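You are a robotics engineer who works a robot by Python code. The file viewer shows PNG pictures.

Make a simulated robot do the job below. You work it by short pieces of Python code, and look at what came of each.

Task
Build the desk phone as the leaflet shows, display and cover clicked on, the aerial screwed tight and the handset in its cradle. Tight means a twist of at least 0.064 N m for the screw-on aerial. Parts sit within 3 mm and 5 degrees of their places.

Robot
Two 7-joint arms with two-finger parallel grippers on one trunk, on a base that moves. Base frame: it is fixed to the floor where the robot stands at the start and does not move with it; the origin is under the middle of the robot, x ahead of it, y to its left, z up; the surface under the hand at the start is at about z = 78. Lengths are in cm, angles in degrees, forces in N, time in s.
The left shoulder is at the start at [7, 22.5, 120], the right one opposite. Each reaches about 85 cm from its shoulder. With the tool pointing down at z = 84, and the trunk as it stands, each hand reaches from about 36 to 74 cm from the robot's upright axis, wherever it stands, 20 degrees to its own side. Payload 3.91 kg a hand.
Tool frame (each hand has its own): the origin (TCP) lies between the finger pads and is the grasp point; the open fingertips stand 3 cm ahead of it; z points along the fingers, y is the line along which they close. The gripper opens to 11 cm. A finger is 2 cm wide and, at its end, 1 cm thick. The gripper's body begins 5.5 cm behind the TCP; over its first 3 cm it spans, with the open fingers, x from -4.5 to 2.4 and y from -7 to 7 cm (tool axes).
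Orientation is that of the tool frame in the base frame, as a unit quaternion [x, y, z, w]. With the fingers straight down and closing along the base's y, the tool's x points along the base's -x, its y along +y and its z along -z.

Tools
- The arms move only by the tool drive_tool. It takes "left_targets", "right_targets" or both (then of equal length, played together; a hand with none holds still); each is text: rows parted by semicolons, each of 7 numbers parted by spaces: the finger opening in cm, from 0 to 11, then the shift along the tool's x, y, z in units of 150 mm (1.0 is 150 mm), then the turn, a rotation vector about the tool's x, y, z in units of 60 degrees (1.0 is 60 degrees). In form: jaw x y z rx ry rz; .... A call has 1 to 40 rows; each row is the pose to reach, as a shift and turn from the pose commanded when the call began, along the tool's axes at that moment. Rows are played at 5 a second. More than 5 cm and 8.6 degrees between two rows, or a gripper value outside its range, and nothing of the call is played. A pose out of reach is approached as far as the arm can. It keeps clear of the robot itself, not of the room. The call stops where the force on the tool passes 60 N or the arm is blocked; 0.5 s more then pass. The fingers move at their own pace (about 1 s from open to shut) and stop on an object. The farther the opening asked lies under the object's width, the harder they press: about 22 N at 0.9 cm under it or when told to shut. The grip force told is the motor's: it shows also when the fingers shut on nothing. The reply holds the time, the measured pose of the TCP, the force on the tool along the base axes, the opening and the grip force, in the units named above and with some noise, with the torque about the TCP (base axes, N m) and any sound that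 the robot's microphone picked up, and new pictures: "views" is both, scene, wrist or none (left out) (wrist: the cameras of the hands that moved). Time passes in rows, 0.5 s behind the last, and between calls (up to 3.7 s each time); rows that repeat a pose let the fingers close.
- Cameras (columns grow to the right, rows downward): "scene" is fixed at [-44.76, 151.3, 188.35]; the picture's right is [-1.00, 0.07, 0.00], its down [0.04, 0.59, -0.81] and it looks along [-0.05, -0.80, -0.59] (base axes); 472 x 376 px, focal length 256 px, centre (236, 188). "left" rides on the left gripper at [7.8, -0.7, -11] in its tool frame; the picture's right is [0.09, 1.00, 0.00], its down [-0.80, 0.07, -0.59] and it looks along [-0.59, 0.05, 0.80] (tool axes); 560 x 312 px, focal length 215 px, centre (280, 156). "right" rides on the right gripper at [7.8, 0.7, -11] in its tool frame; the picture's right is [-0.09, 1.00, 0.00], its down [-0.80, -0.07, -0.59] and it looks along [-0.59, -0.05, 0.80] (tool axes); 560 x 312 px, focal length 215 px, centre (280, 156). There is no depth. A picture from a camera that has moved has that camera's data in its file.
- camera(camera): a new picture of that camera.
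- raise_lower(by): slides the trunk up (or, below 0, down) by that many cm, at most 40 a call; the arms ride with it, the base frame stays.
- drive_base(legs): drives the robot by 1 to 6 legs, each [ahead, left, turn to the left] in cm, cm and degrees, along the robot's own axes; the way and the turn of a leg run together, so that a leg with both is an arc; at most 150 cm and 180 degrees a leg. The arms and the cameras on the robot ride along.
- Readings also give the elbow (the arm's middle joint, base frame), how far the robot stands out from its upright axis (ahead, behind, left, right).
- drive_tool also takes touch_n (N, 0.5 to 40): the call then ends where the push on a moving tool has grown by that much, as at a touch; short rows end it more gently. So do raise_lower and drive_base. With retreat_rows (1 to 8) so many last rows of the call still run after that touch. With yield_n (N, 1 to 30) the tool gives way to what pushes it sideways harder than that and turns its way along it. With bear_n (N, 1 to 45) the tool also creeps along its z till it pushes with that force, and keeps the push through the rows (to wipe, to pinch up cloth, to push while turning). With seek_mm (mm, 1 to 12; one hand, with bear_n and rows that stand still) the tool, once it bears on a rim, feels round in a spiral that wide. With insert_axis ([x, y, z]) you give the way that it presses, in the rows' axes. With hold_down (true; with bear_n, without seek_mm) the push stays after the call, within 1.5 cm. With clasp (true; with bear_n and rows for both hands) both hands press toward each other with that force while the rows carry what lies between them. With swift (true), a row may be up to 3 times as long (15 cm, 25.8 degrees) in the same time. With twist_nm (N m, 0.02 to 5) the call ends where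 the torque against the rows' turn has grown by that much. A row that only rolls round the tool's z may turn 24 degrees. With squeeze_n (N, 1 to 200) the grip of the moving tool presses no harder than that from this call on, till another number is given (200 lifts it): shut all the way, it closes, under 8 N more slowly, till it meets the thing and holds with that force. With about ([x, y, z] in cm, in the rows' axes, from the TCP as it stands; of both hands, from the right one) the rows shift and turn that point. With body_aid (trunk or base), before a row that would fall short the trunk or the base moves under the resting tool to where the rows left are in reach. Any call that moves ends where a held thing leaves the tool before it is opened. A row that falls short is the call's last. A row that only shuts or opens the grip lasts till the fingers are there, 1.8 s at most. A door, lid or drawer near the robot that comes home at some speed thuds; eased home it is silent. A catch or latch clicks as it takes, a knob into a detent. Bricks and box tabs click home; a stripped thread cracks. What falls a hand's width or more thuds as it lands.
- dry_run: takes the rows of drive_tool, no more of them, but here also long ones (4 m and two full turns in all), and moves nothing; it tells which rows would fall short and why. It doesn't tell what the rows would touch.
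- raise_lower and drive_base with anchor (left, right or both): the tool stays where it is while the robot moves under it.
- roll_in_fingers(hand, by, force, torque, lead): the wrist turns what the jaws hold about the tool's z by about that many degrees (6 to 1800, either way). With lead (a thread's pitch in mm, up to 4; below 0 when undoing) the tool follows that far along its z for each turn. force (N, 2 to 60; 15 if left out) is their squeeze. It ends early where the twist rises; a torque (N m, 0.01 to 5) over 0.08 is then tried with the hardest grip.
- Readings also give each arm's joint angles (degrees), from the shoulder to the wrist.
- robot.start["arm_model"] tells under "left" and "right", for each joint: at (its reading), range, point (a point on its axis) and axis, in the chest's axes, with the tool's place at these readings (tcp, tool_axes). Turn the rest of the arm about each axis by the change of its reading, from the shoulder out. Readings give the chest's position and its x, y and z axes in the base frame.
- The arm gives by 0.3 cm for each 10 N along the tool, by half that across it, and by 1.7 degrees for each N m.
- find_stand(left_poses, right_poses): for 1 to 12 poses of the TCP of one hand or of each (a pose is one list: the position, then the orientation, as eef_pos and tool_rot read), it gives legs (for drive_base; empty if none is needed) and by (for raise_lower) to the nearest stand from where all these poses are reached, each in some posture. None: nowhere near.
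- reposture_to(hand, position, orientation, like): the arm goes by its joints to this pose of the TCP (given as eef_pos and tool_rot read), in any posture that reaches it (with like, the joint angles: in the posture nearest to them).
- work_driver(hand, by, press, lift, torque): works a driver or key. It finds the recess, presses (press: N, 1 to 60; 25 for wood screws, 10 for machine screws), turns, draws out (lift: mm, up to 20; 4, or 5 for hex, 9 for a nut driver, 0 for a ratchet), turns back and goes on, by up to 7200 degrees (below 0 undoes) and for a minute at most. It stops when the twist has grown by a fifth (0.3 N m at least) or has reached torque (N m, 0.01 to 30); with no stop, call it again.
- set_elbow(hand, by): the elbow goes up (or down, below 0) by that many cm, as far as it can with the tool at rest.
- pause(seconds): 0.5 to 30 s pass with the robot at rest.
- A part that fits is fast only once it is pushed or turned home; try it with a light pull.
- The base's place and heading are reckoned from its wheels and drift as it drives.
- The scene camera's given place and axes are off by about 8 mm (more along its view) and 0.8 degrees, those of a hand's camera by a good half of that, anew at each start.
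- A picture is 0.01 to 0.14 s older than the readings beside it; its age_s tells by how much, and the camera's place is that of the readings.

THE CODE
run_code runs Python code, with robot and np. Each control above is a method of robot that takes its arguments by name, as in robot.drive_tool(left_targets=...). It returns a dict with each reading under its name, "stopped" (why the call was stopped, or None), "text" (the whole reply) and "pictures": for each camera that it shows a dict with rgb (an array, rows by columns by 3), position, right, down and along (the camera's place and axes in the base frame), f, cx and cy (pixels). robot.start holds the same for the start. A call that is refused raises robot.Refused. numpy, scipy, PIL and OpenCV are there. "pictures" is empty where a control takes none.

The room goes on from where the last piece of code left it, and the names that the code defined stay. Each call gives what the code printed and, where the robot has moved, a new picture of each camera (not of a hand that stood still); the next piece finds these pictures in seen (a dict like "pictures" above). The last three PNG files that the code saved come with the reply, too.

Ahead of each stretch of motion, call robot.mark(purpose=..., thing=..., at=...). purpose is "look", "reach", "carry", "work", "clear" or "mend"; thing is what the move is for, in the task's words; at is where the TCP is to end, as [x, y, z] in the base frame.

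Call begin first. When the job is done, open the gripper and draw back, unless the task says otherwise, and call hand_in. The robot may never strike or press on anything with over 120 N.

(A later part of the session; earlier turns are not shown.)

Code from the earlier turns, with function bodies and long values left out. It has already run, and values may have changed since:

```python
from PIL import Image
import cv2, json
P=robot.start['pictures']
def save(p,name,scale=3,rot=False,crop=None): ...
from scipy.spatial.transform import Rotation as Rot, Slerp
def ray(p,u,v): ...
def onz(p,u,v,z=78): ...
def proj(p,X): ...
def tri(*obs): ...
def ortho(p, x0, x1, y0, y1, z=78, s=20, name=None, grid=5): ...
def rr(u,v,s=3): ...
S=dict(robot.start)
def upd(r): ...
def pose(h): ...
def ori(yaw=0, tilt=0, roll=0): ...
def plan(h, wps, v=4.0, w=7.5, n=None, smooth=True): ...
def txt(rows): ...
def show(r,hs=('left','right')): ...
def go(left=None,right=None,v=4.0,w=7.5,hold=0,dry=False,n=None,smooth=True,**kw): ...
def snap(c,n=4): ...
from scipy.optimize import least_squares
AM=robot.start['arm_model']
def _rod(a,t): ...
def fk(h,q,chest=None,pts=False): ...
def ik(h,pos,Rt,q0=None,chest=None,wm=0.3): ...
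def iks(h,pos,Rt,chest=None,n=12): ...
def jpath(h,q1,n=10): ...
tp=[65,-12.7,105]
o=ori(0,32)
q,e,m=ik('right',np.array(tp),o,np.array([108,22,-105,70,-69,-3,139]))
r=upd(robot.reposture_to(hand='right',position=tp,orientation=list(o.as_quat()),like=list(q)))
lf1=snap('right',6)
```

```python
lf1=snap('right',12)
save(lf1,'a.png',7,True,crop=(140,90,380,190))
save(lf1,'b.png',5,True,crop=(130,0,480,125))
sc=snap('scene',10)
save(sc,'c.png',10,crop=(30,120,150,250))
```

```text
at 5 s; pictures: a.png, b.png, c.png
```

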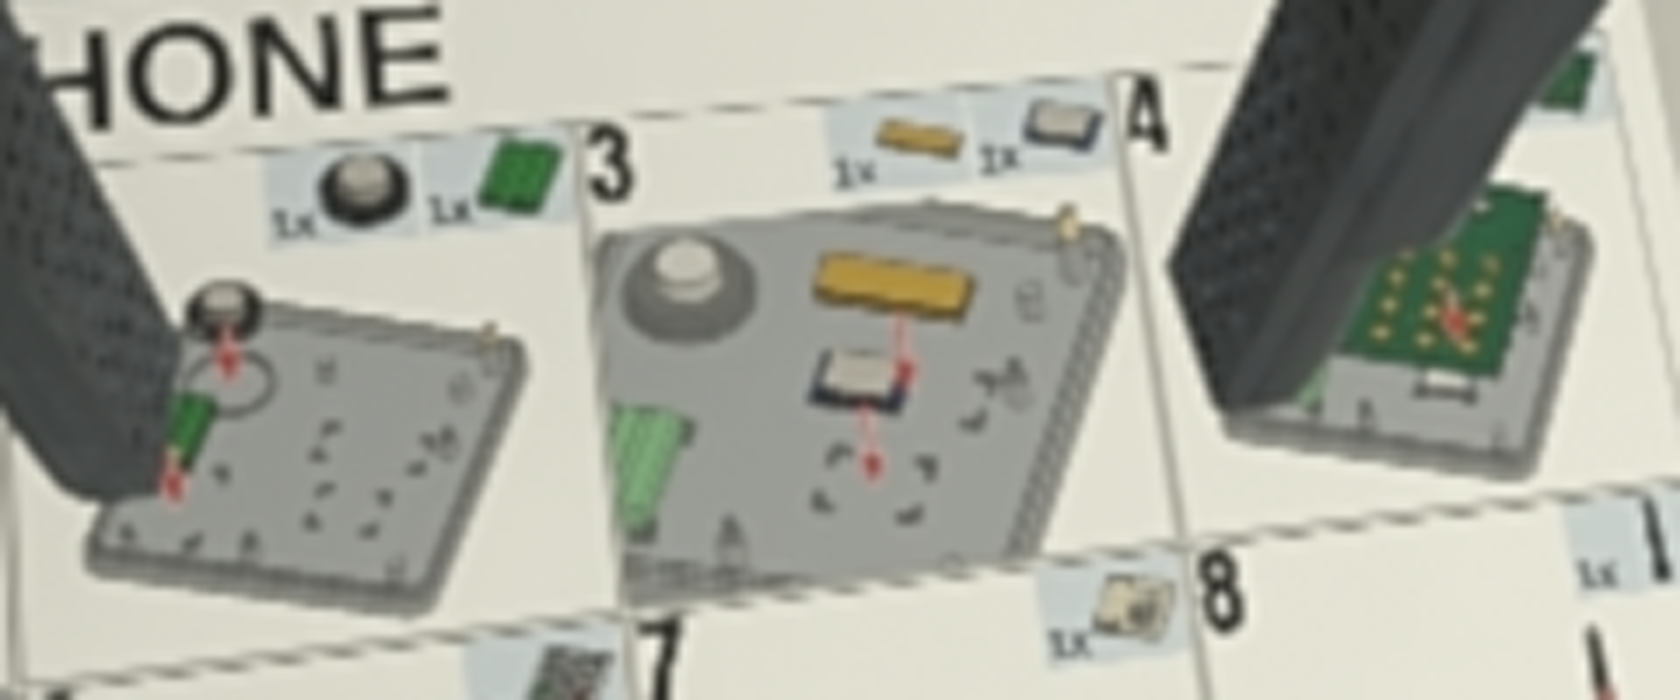

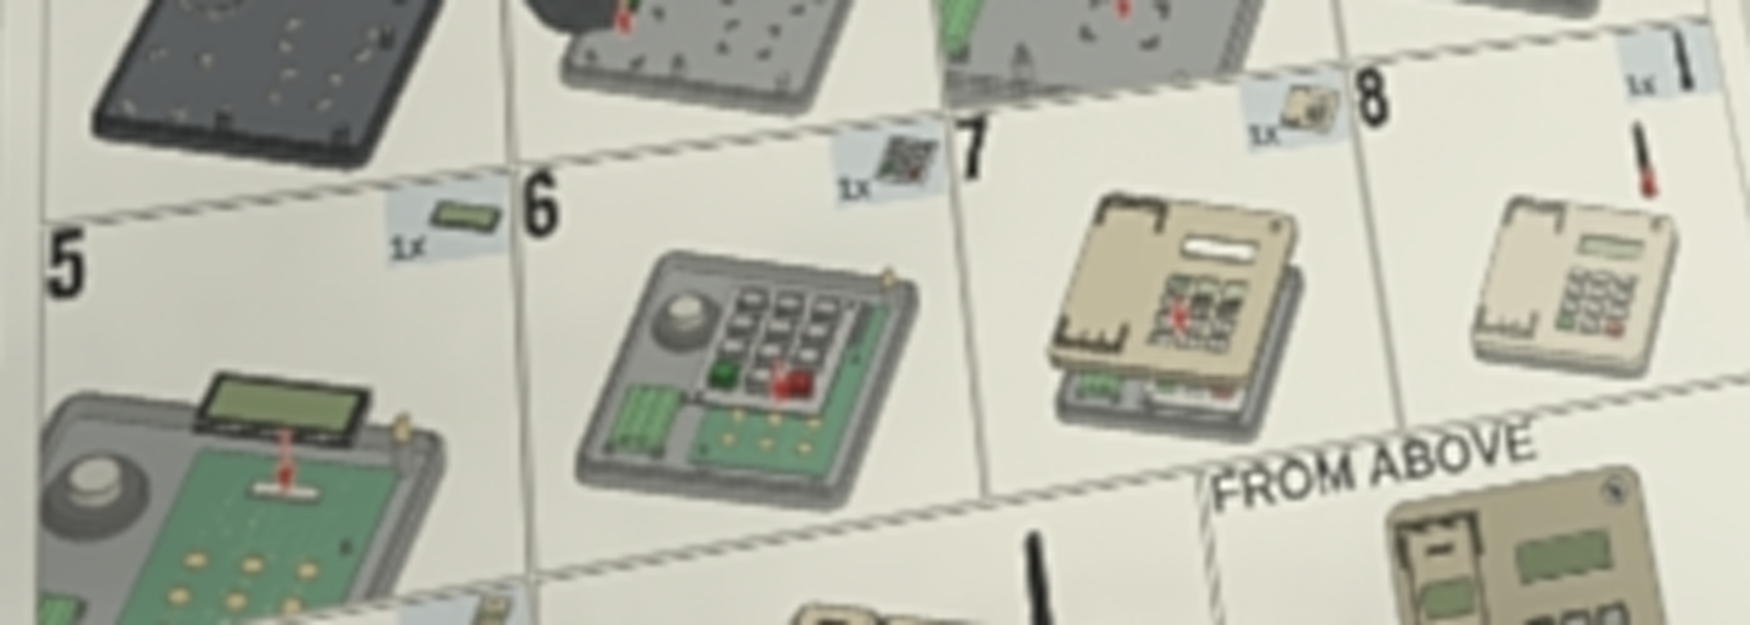

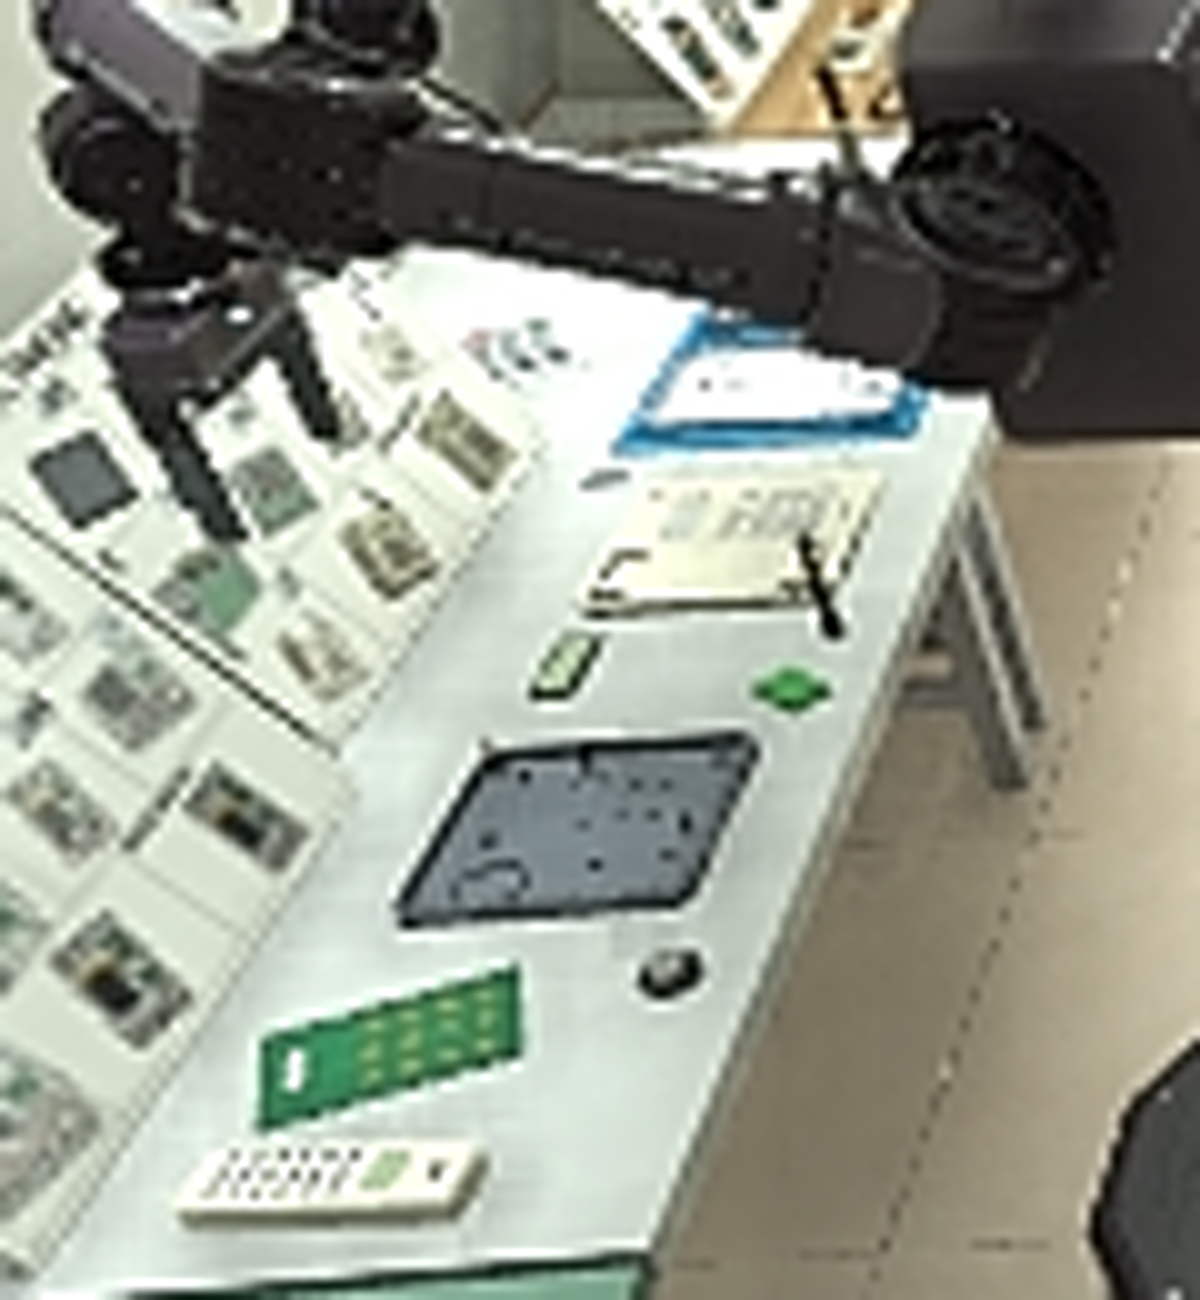

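```python
save(sc,'a.png',4)
ortho(P['right'],28,110,-125,-30,name='b.png',s=14,grid=10)
save(sc,'c.png',10,crop=(0,230,110,376))
```

```text
at 5 s; pictures: a.png, b.png, c.png
```

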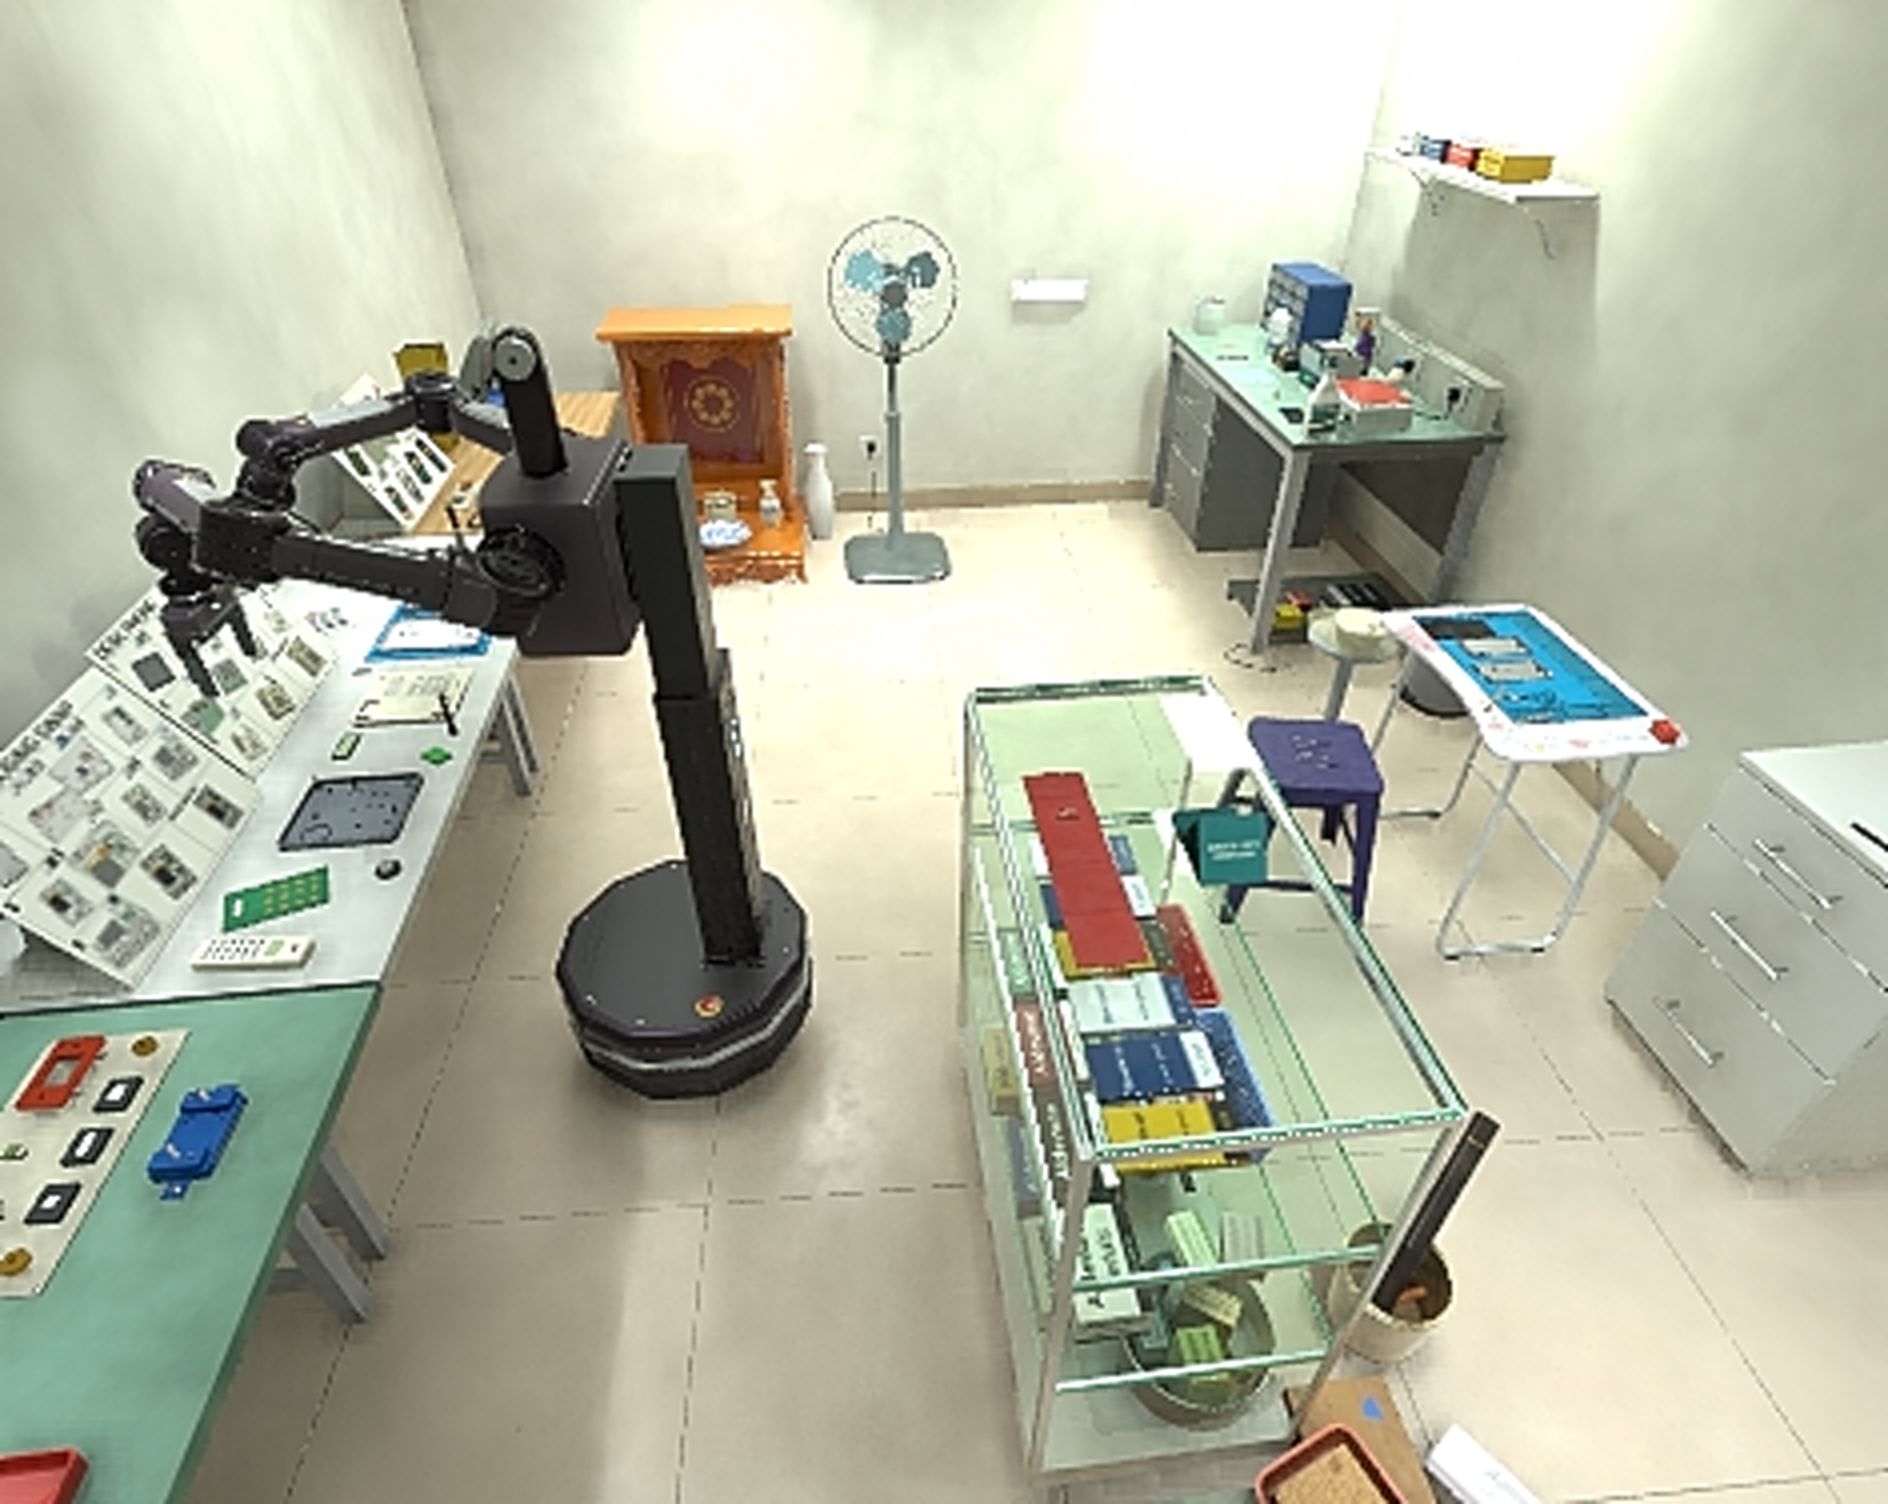

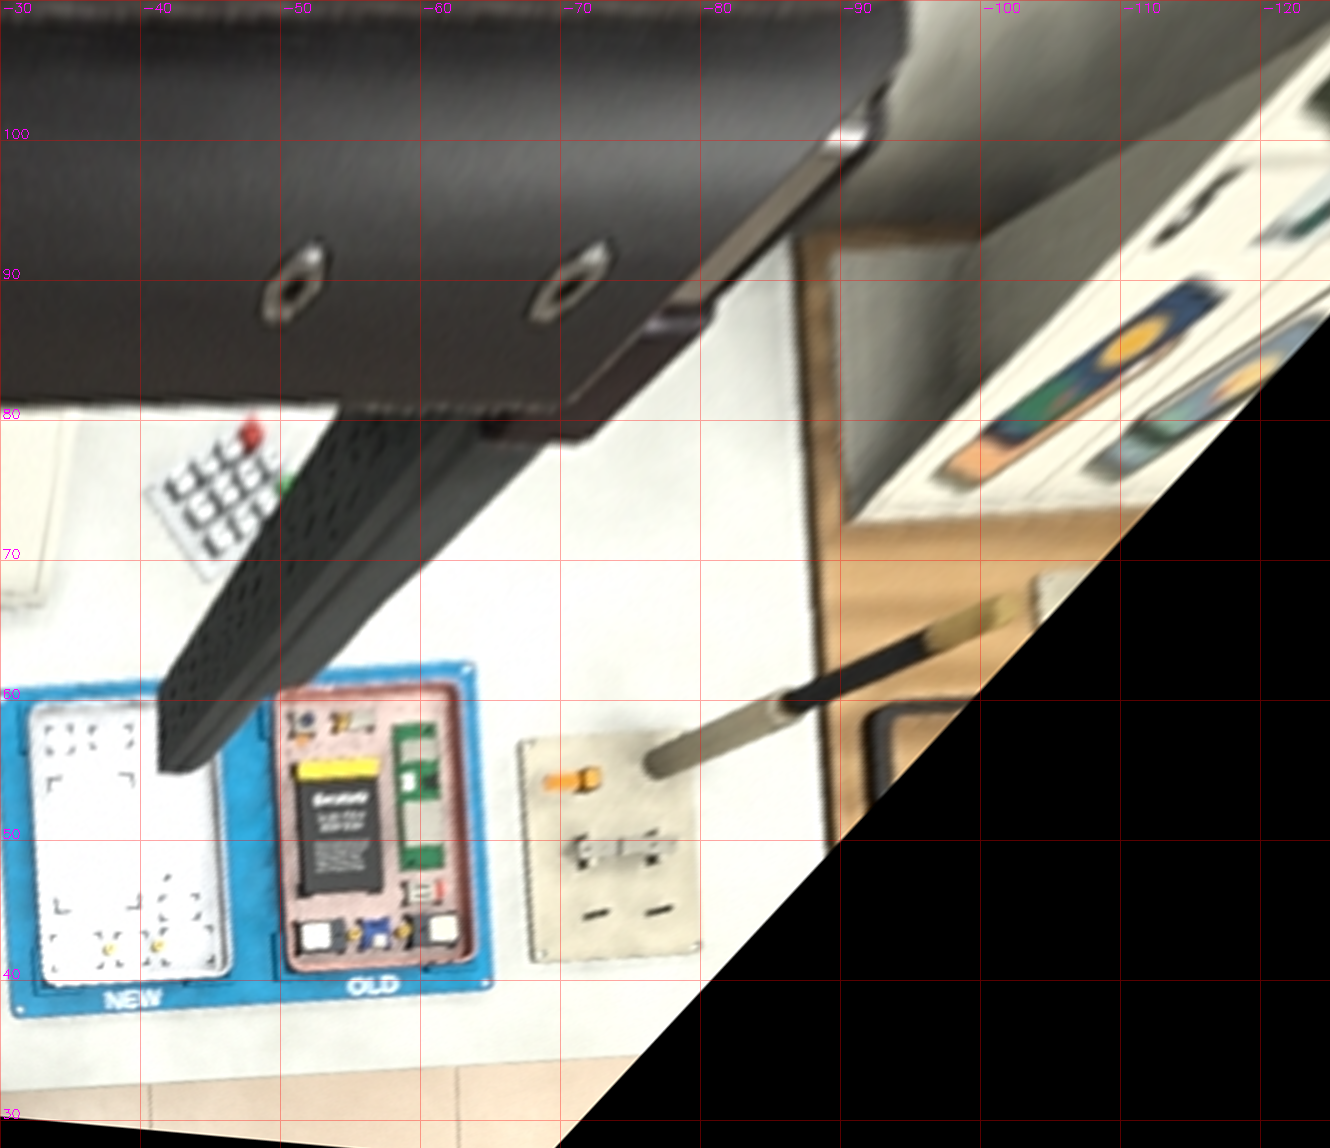

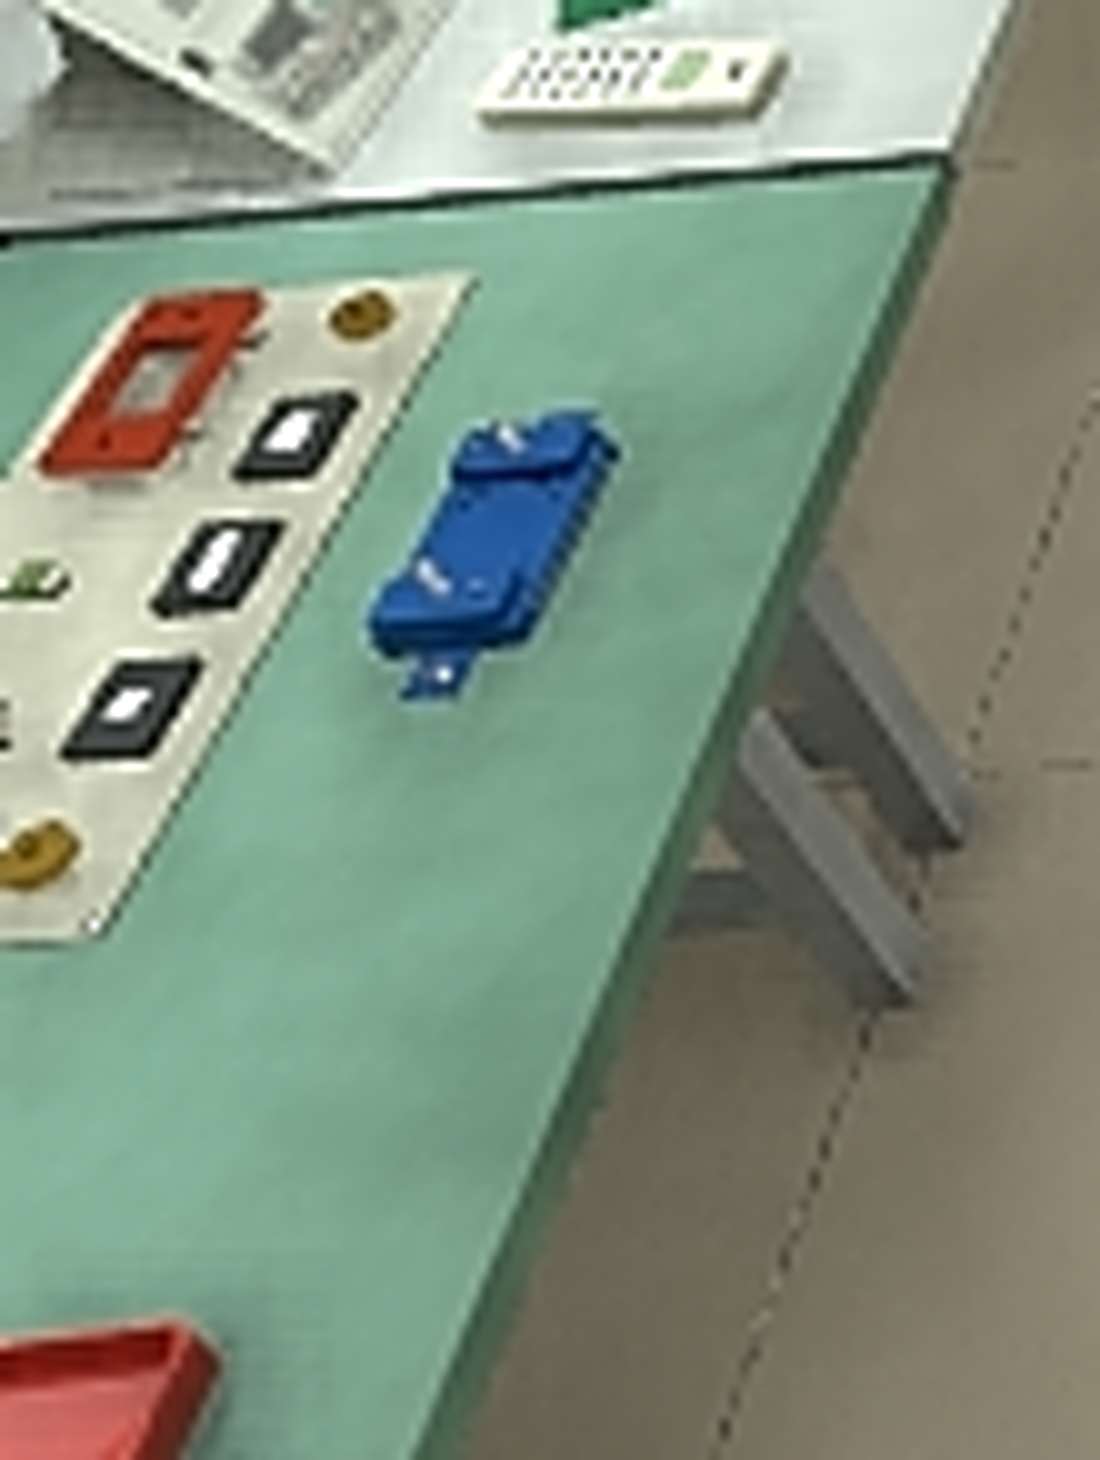

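```python
V={'left':[dict(P['left'],tcp=(np.array(robot.start['left_eef_pos']),Rot.from_quat(robot.start['left_tool_rot'])))],'right':[dict(P['right'],tcp=(np.array(robot.start['right_eef_pos']),Rot.from_quat(robot.start['right_tool_rot']))),lf1]}
V['left'][0]=snap('left',8)
a=dict(left=[((33.5,29,97),ori(0))],right=[((55,-30,102),ori(0,0))])
r=go(**a,dry=True)
if 'every row' in r['text']:
    robot.mark(purpose='reach',thing='speaker',at=[33.5,29,97])
    go(**a)
    l1=snap('left',8);r1=snap('right',8);V['left'].append(l1);V['right'].append(r1)
    save(l1,'a.png',3,True);save(r1,'b.png',3,True)
```

```text
9 rows: every row is in reach
t 7.7 stopped: None
  left [33.57, 29.21, 96.99] yaw/tilt/roll [ 0.1 -0.1  0. ] F [-0.4, -0.3, -0.4] T [0.0, -0.01, 0.03] open 10.99 grip 0.0 q [137.9, 73.9, -133.5, 135.6, -83.7, 10.5, 147.5]
  right [54.97, -30.04, 102.13] yaw/tilt/roll [0.5 0.  0.1] F [0.4, -0.3, 0.3] T [-0.01, 0.03, 0.0] open 11.01 grip 0.1 q [123.2, 40.6, -127.1, 82.9, -79.1, 26.0, 126.3]
  > left joints allow a turn about the tool's z of: [320.0, -20.0]
  > right joints allow a turn about the tool's z of: [40.0, -300.0]
at 8 s; pictures: scene, right, left, a.png, b.png
```

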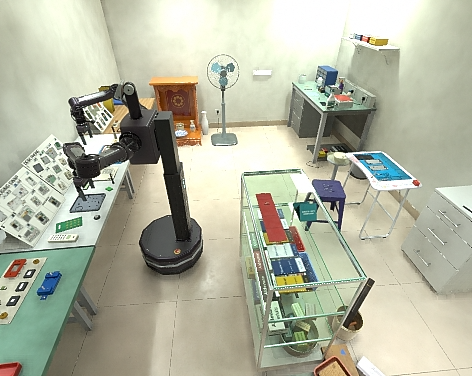

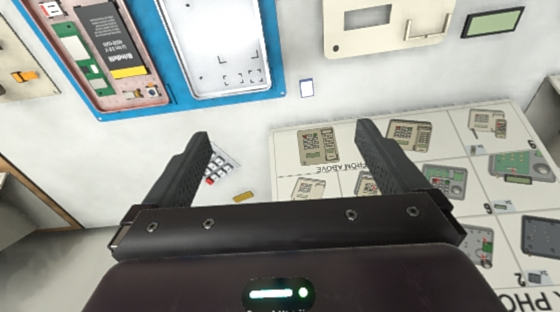

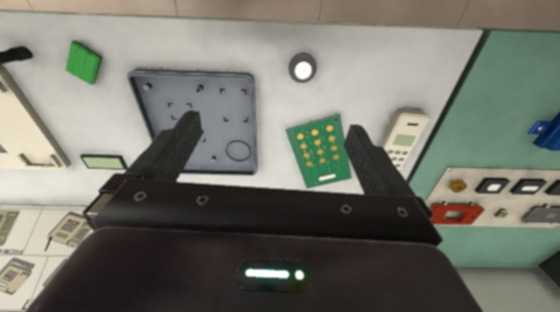

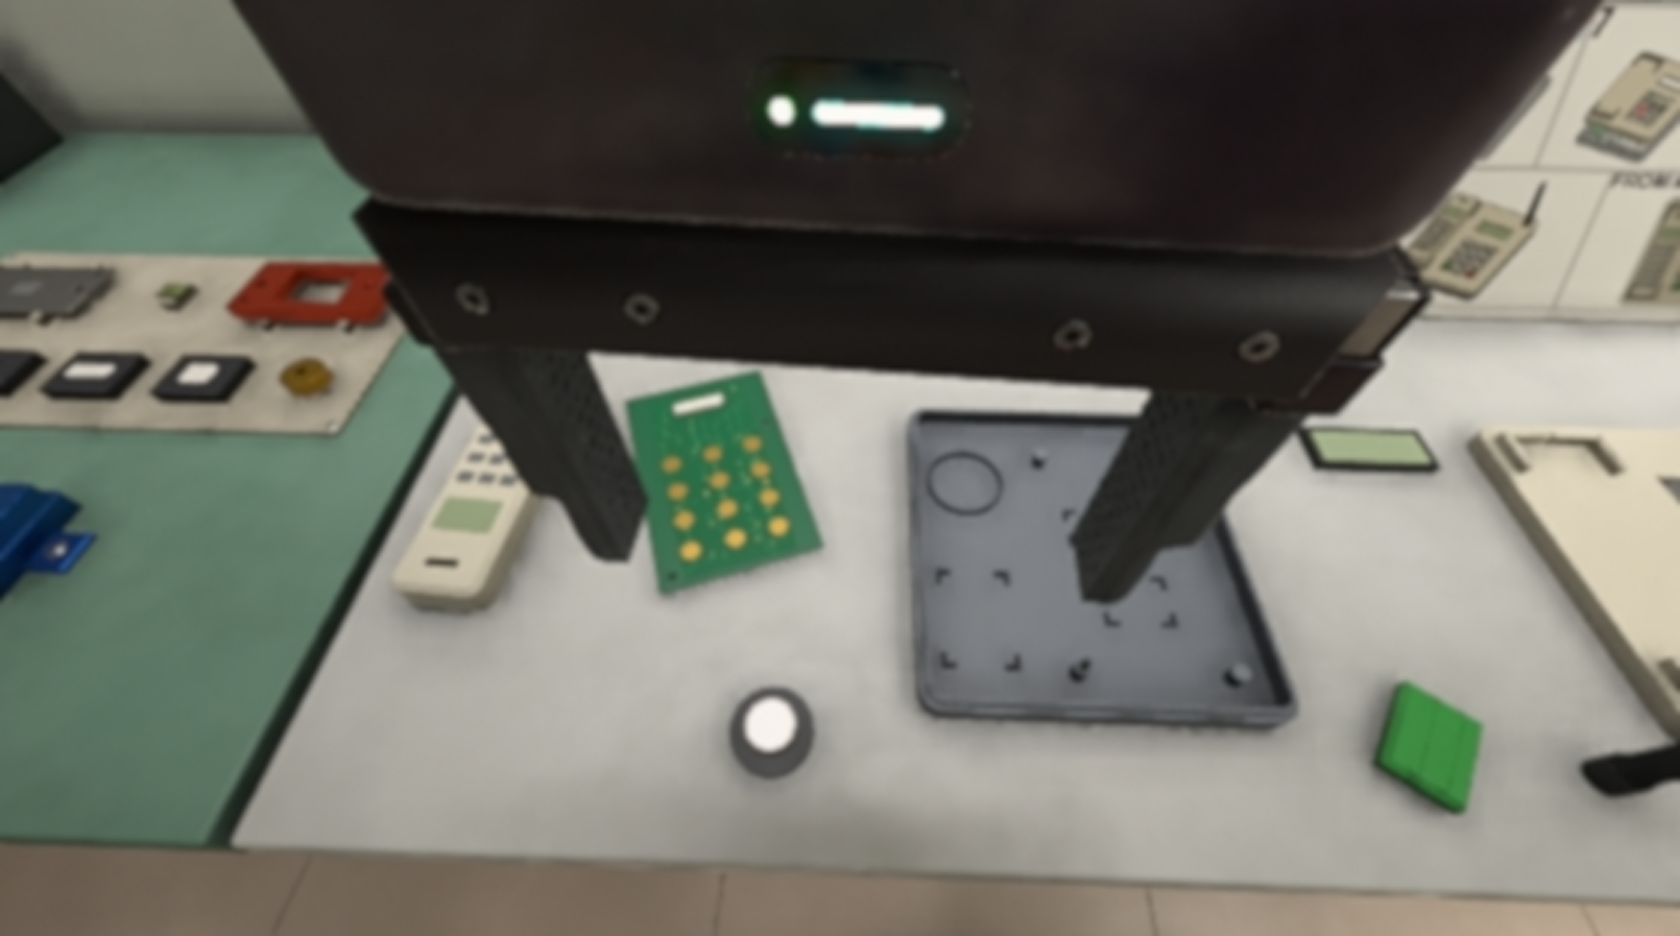

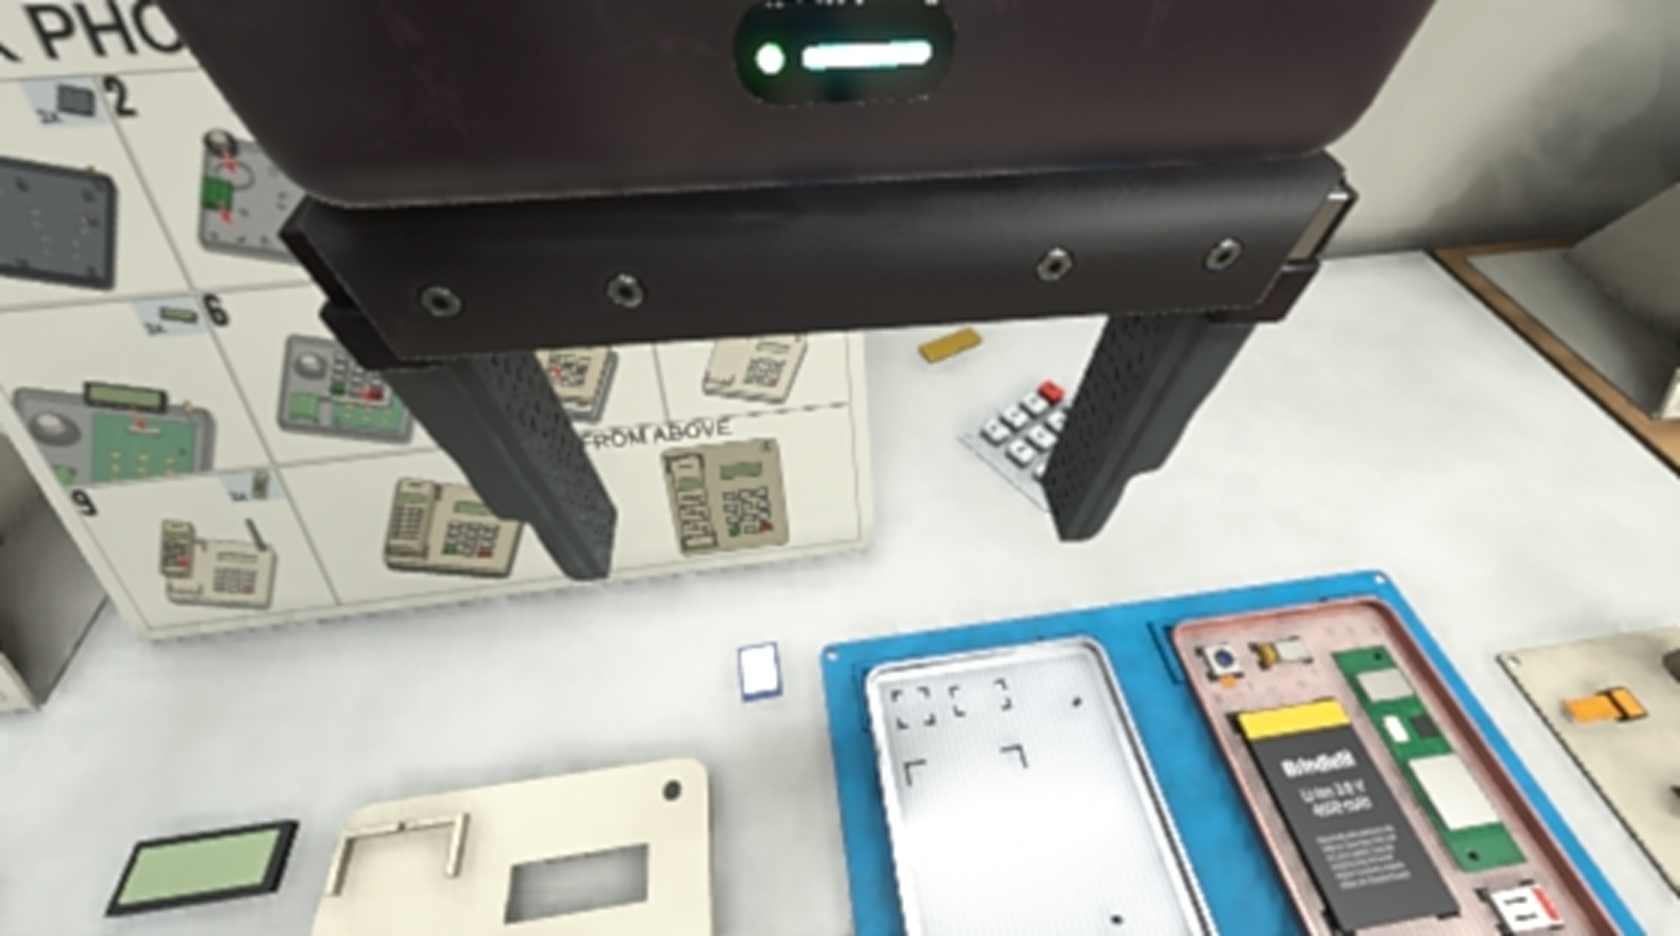

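```python
def over(p,pts,name,scale=3,crop=None,lines=None,col=(255,0,0)):
    im=np.asarray(p['rgb']).astype(np.uint8)
    c=crop or (0,0,560,312)
    im=cv2.resize(im[c[1]:c[3],c[0]:c[2]],None,fx=scale,fy=scale,interpolation=cv2.INTER_CUBIC)
    f=lambda X:tuple(np.round(((proj(p,X)-c[:2])*scale-.5)*16).astype(int).tolist())
    for X in pts: cv2.circle(im,f(X),32,col,-1,cv2.LINE_AA,4)
    for Ln in lines or []:
        for a,b in zip(Ln[:-1],Ln[1:]): cv2.line(im,f(a),f(b),col,1,cv2.LINE_AA,4)
    im=im[::-1,::-1]
    if name: Image.fromarray(im).save(name)
    return im
def tips(p,op):
    t,R_=p['tcp']
    return [[t+R_.apply([x,s*(op/2+y),z]) for x,y,z in[(1,0,0),(1,0,3),(1,1,3),(-1,1,3),(-1,0,3),(-1,0,0),(-1,0,3),(1,0,3)]] for s in(1,-1)]
a=over(l1,[],None,5,(110,90,450,230),tips(l1,11));b=over(r1,[],None,5,(110,90,450,230),tips(r1,11))
Image.fromarray(np.vstack([a,b])).save('a.png')
ortho(l1,28,58,-8,55,name='b.png',s=26,z=78.2)
ortho(r1,45,92,-60,5,name='c.png',s=22,z=78.2)
for p in V['left']+V['right']:
    t,R_=p['tcp'];print(R_.inv().apply(p['position']-t),R_.inv().apply([p['right'],p['down'],p['along']]).round(4).tolist())
```

```text
[  7.61  -0.73 -10.89] [[0.0858, 0.9963, -0.0002], [-0.8001, 0.0687, -0.5958], [-0.5936, 0.0513, 0.8031]]
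[  7.76  -0.79 -11.04] [[0.0855, 0.9963, -0.0007], [-0.8017, 0.0684, -0.594], [-0.5917, 0.0513, 0.8044]]
[  7.73   0.74 -11.12] [[-0.0903, 0.9959, 0.0007], [-0.8013, -0.0722, -0.5938], [-0.5913, -0.0542, 0.8046]]
[  7.66   0.88 -11.14] [[-0.087, 0.9962, 0.0022], [-0.8009, -0.0686, -0.5949], [-0.5926, -0.0535, 0.8038]]
[  7.68   0.79 -11.09] [[-0.0898, 0.9959, 0.0004], [-0.7992, -0.0718, -0.5966], [-0.5943, -0.0538, 0.8025]]
at 8 s; pictures: a.png, b.png, c.png
```

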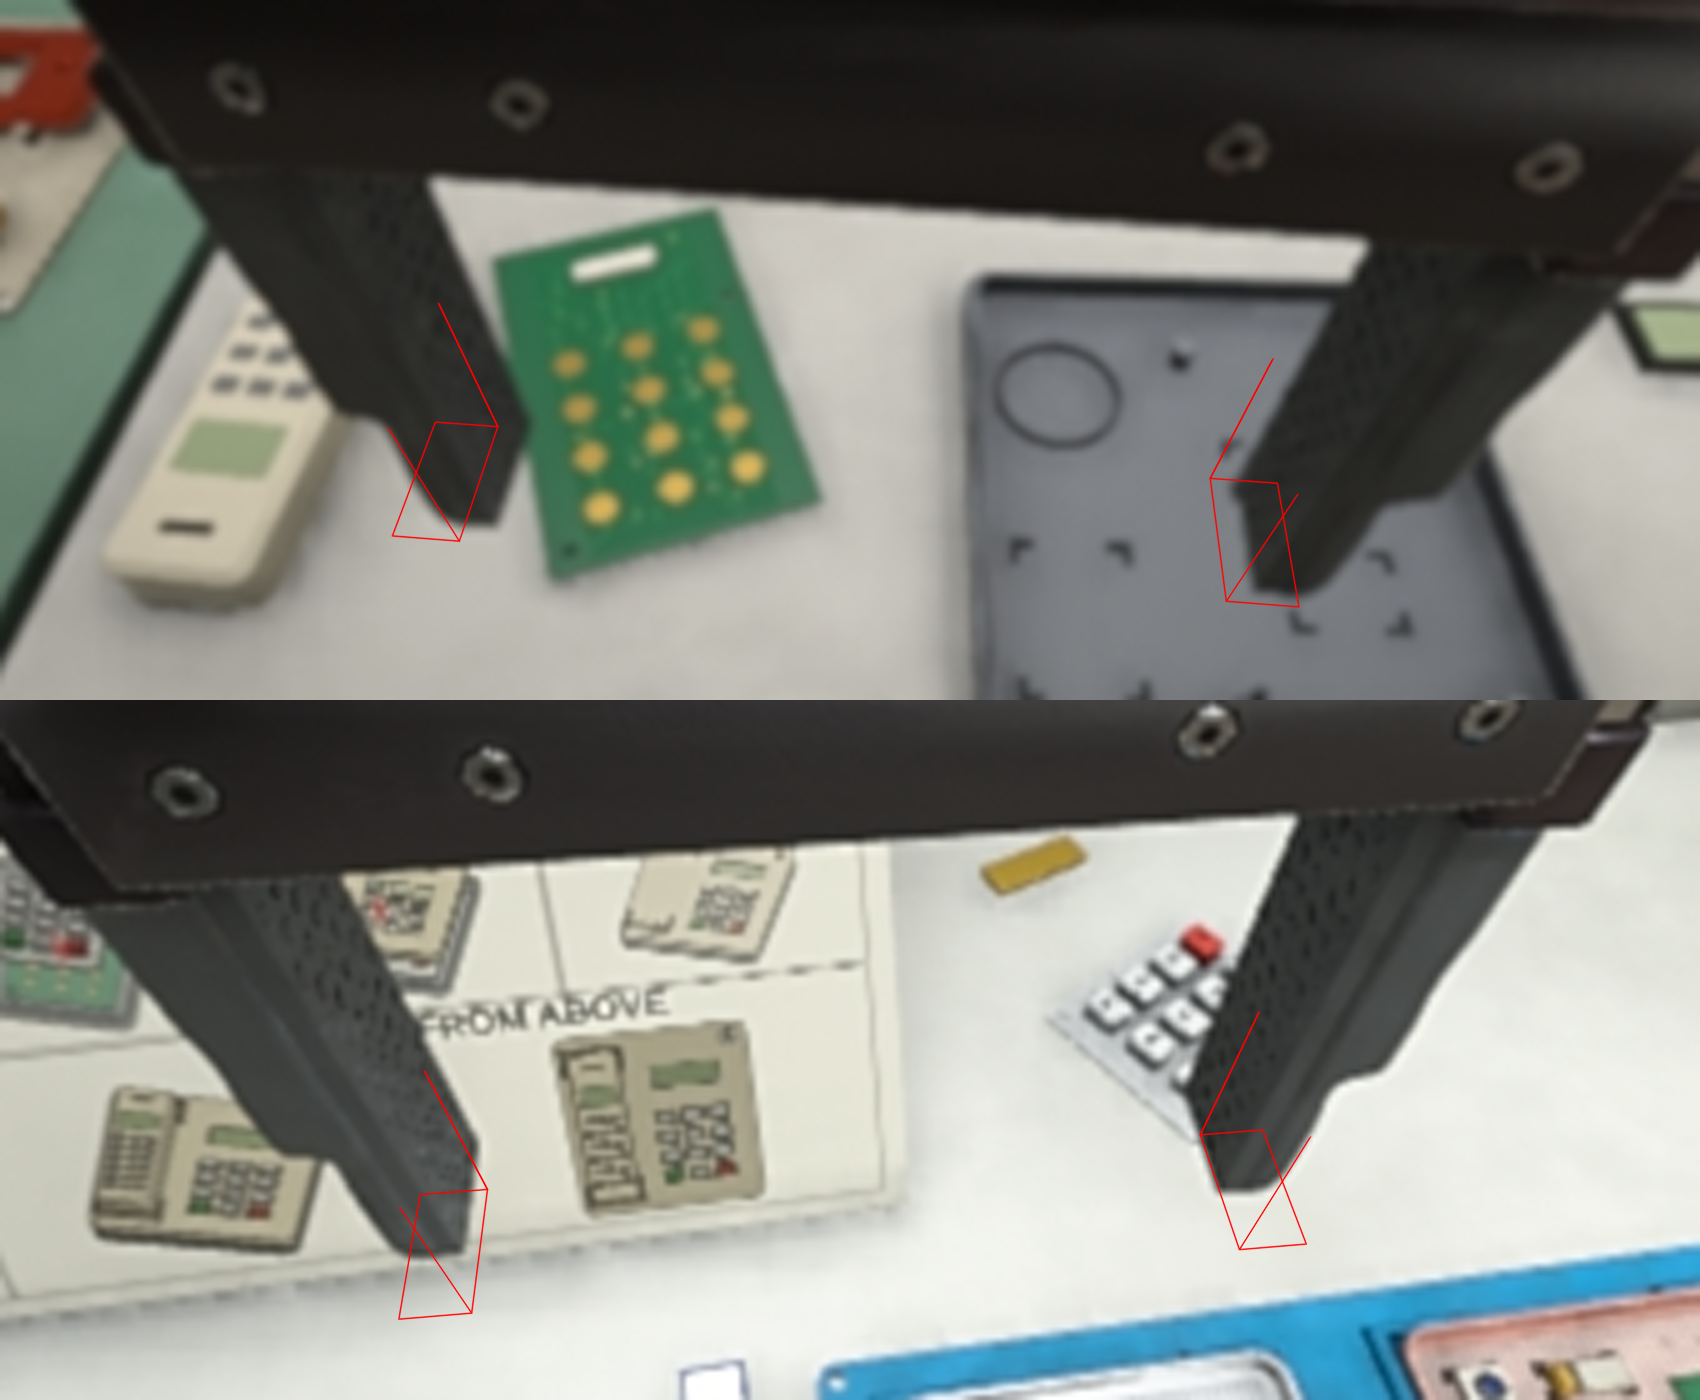

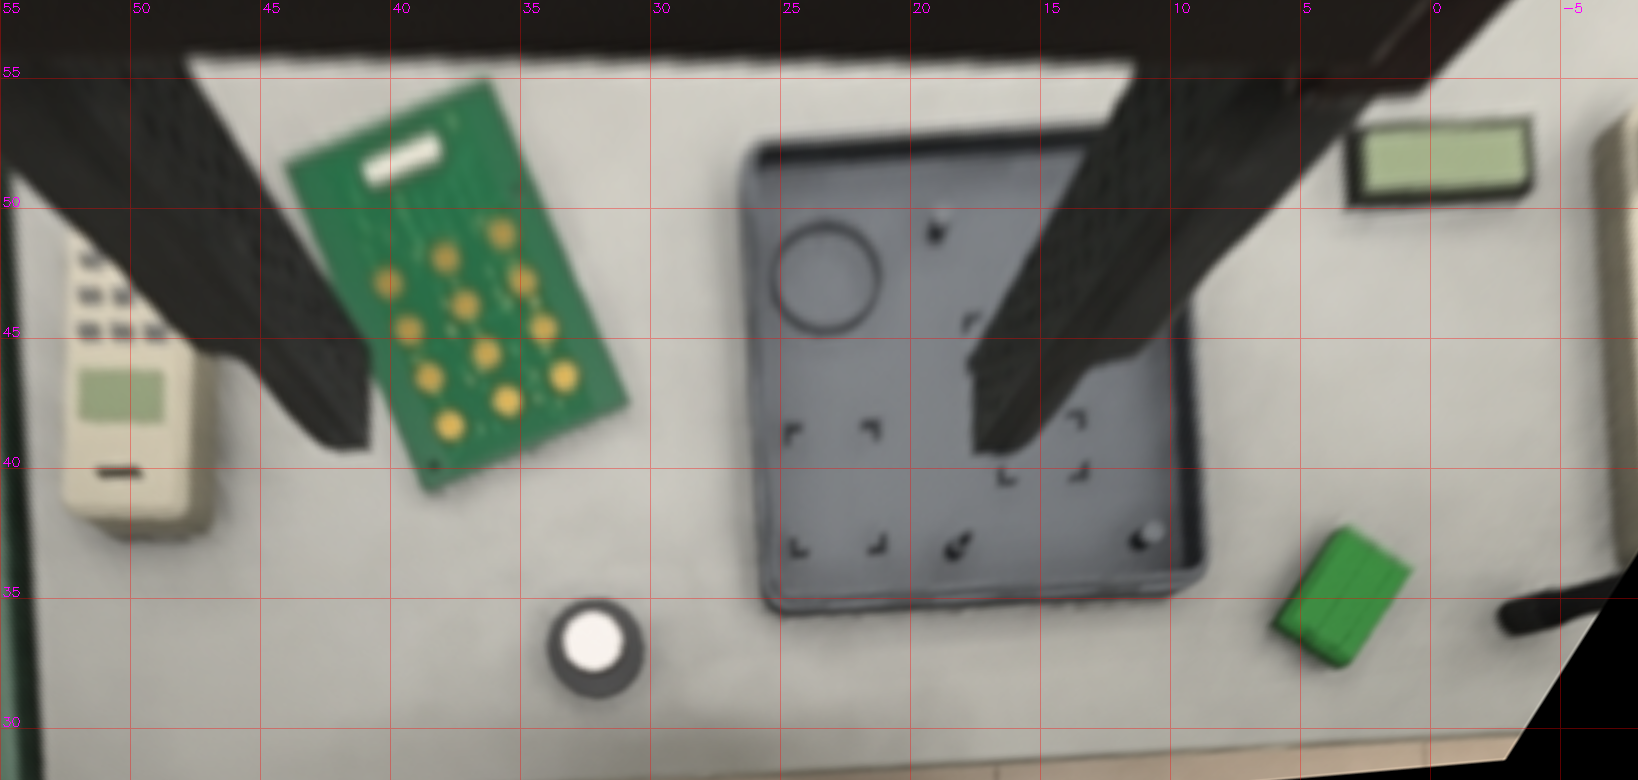

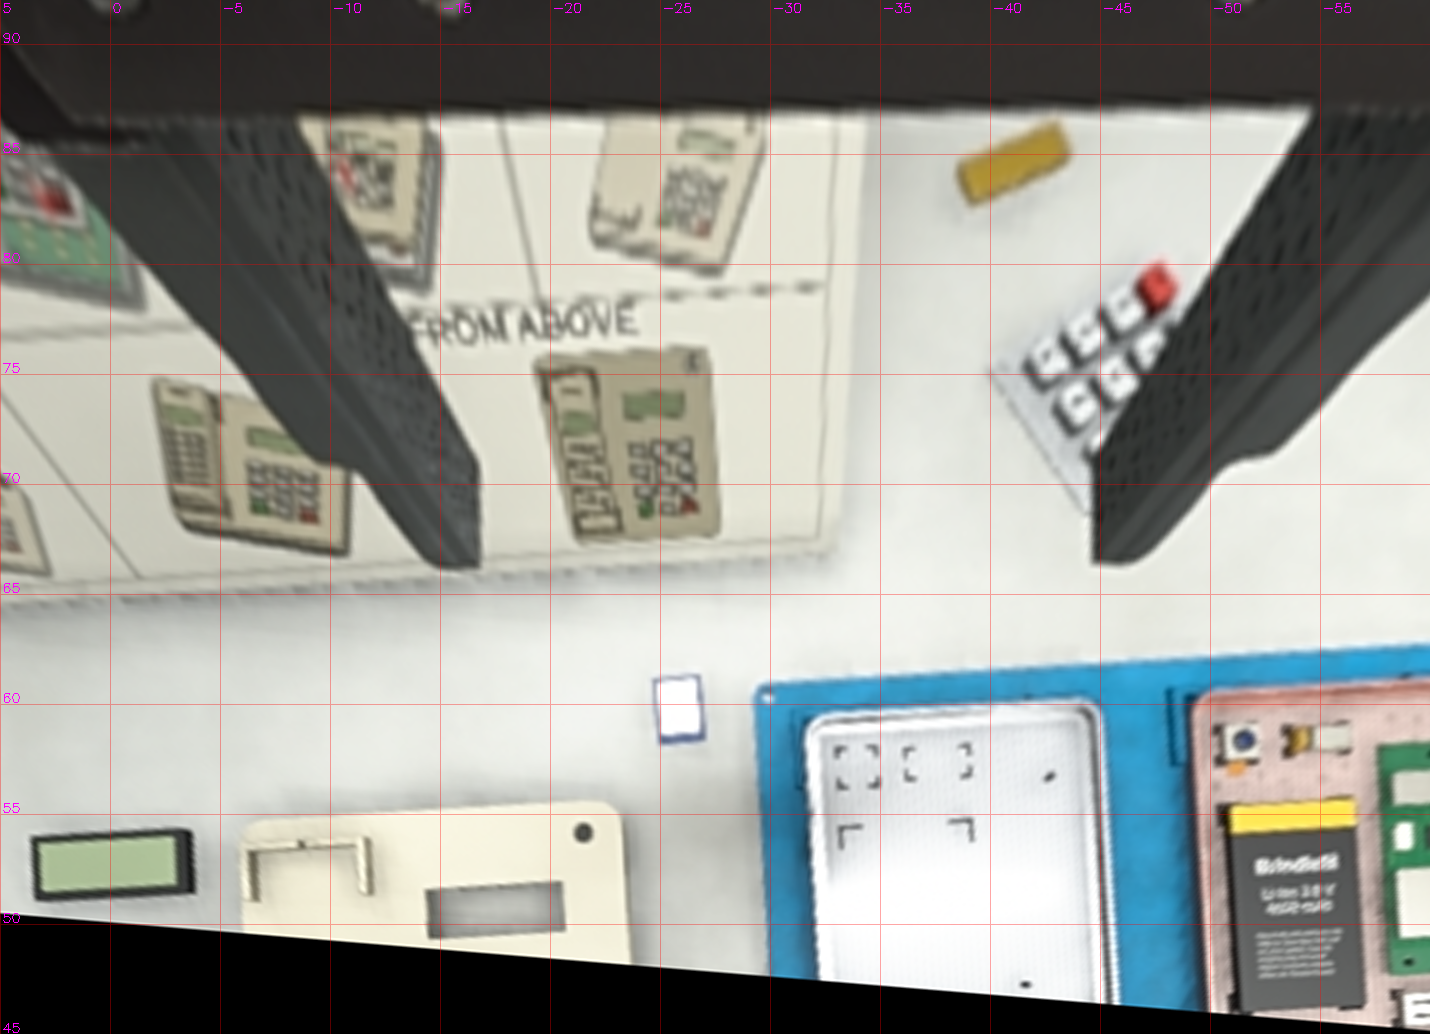

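```python
rs=[robot.camera(camera='left') for i in range(4)]
print(rs[0].keys(),rs[0]['text']);print([r['pictures']['left']['position'] for r in rs],[r['pictures']['left']['along'].tolist() for r in rs])
def zoom(p,c,s=10,grid=5):
    im=np.asarray(p['rgb']).astype(np.uint8)[c[1]:c[3],c[0]:c[2]]
    im=cv2.resize(im,None,fx=s,fy=s,interpolation=cv2.INTER_CUBIC)
    im=(255*(im/255.)**0.7).astype(np.uint8)
    for u in range(-(-c[0]//10)*10,c[2],10): cv2.putText(im,str(u),((u-c[0])*s,12),0,.4,(255,0,0)); cv2.line(im,((u-c[0])*s,0),((u-c[0])*s,20),(255,0,0))
    for v in range(-(-c[1]//10)*10,c[3],10): cv2.putText(im,str(v),(0,(v-c[1])*s),0,.4,(255,0,0)); cv2.line(im,(0,(v-c[1])*s),(20,(v-c[1])*s),(255,0,0))
    return im
Image.fromarray(np.vstack([np.hstack([zoom(l1,(160,100,230,170)),zoom(l1,(330,100,400,170))]),np.hstack([zoom(r1,(160,100,230,170)),zoom(r1,(330,100,400,170))])])).save('a.png')
Image.fromarray(np.vstack([np.hstack([zoom(l1,(130,185,220,235),9),zoom(l1,(335,185,425,235),9)]),np.hstack([zoom(r1,(130,185,220,235),9),zoom(r1,(335,185,425,235),9)])])).save('b.png')
```

```text
dict_keys(['stopped', 'text', 'taken', 'pictures']) taken
[array([ 25.83,  28.4 , 108.05]), array([ 25.83,  28.4 , 108.05]), array([ 25.83,  28.4 , 108.05]), array([ 25.83,  28.4 , 108.05])] [[0.59, 0.0525, -0.8056], [0.59, 0.0525, -0.8056], [0.59, 0.0525, -0.8056], [0.59, 0.0525, -0.8056]]
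at 8 s; pictures: a.png, b.png
```

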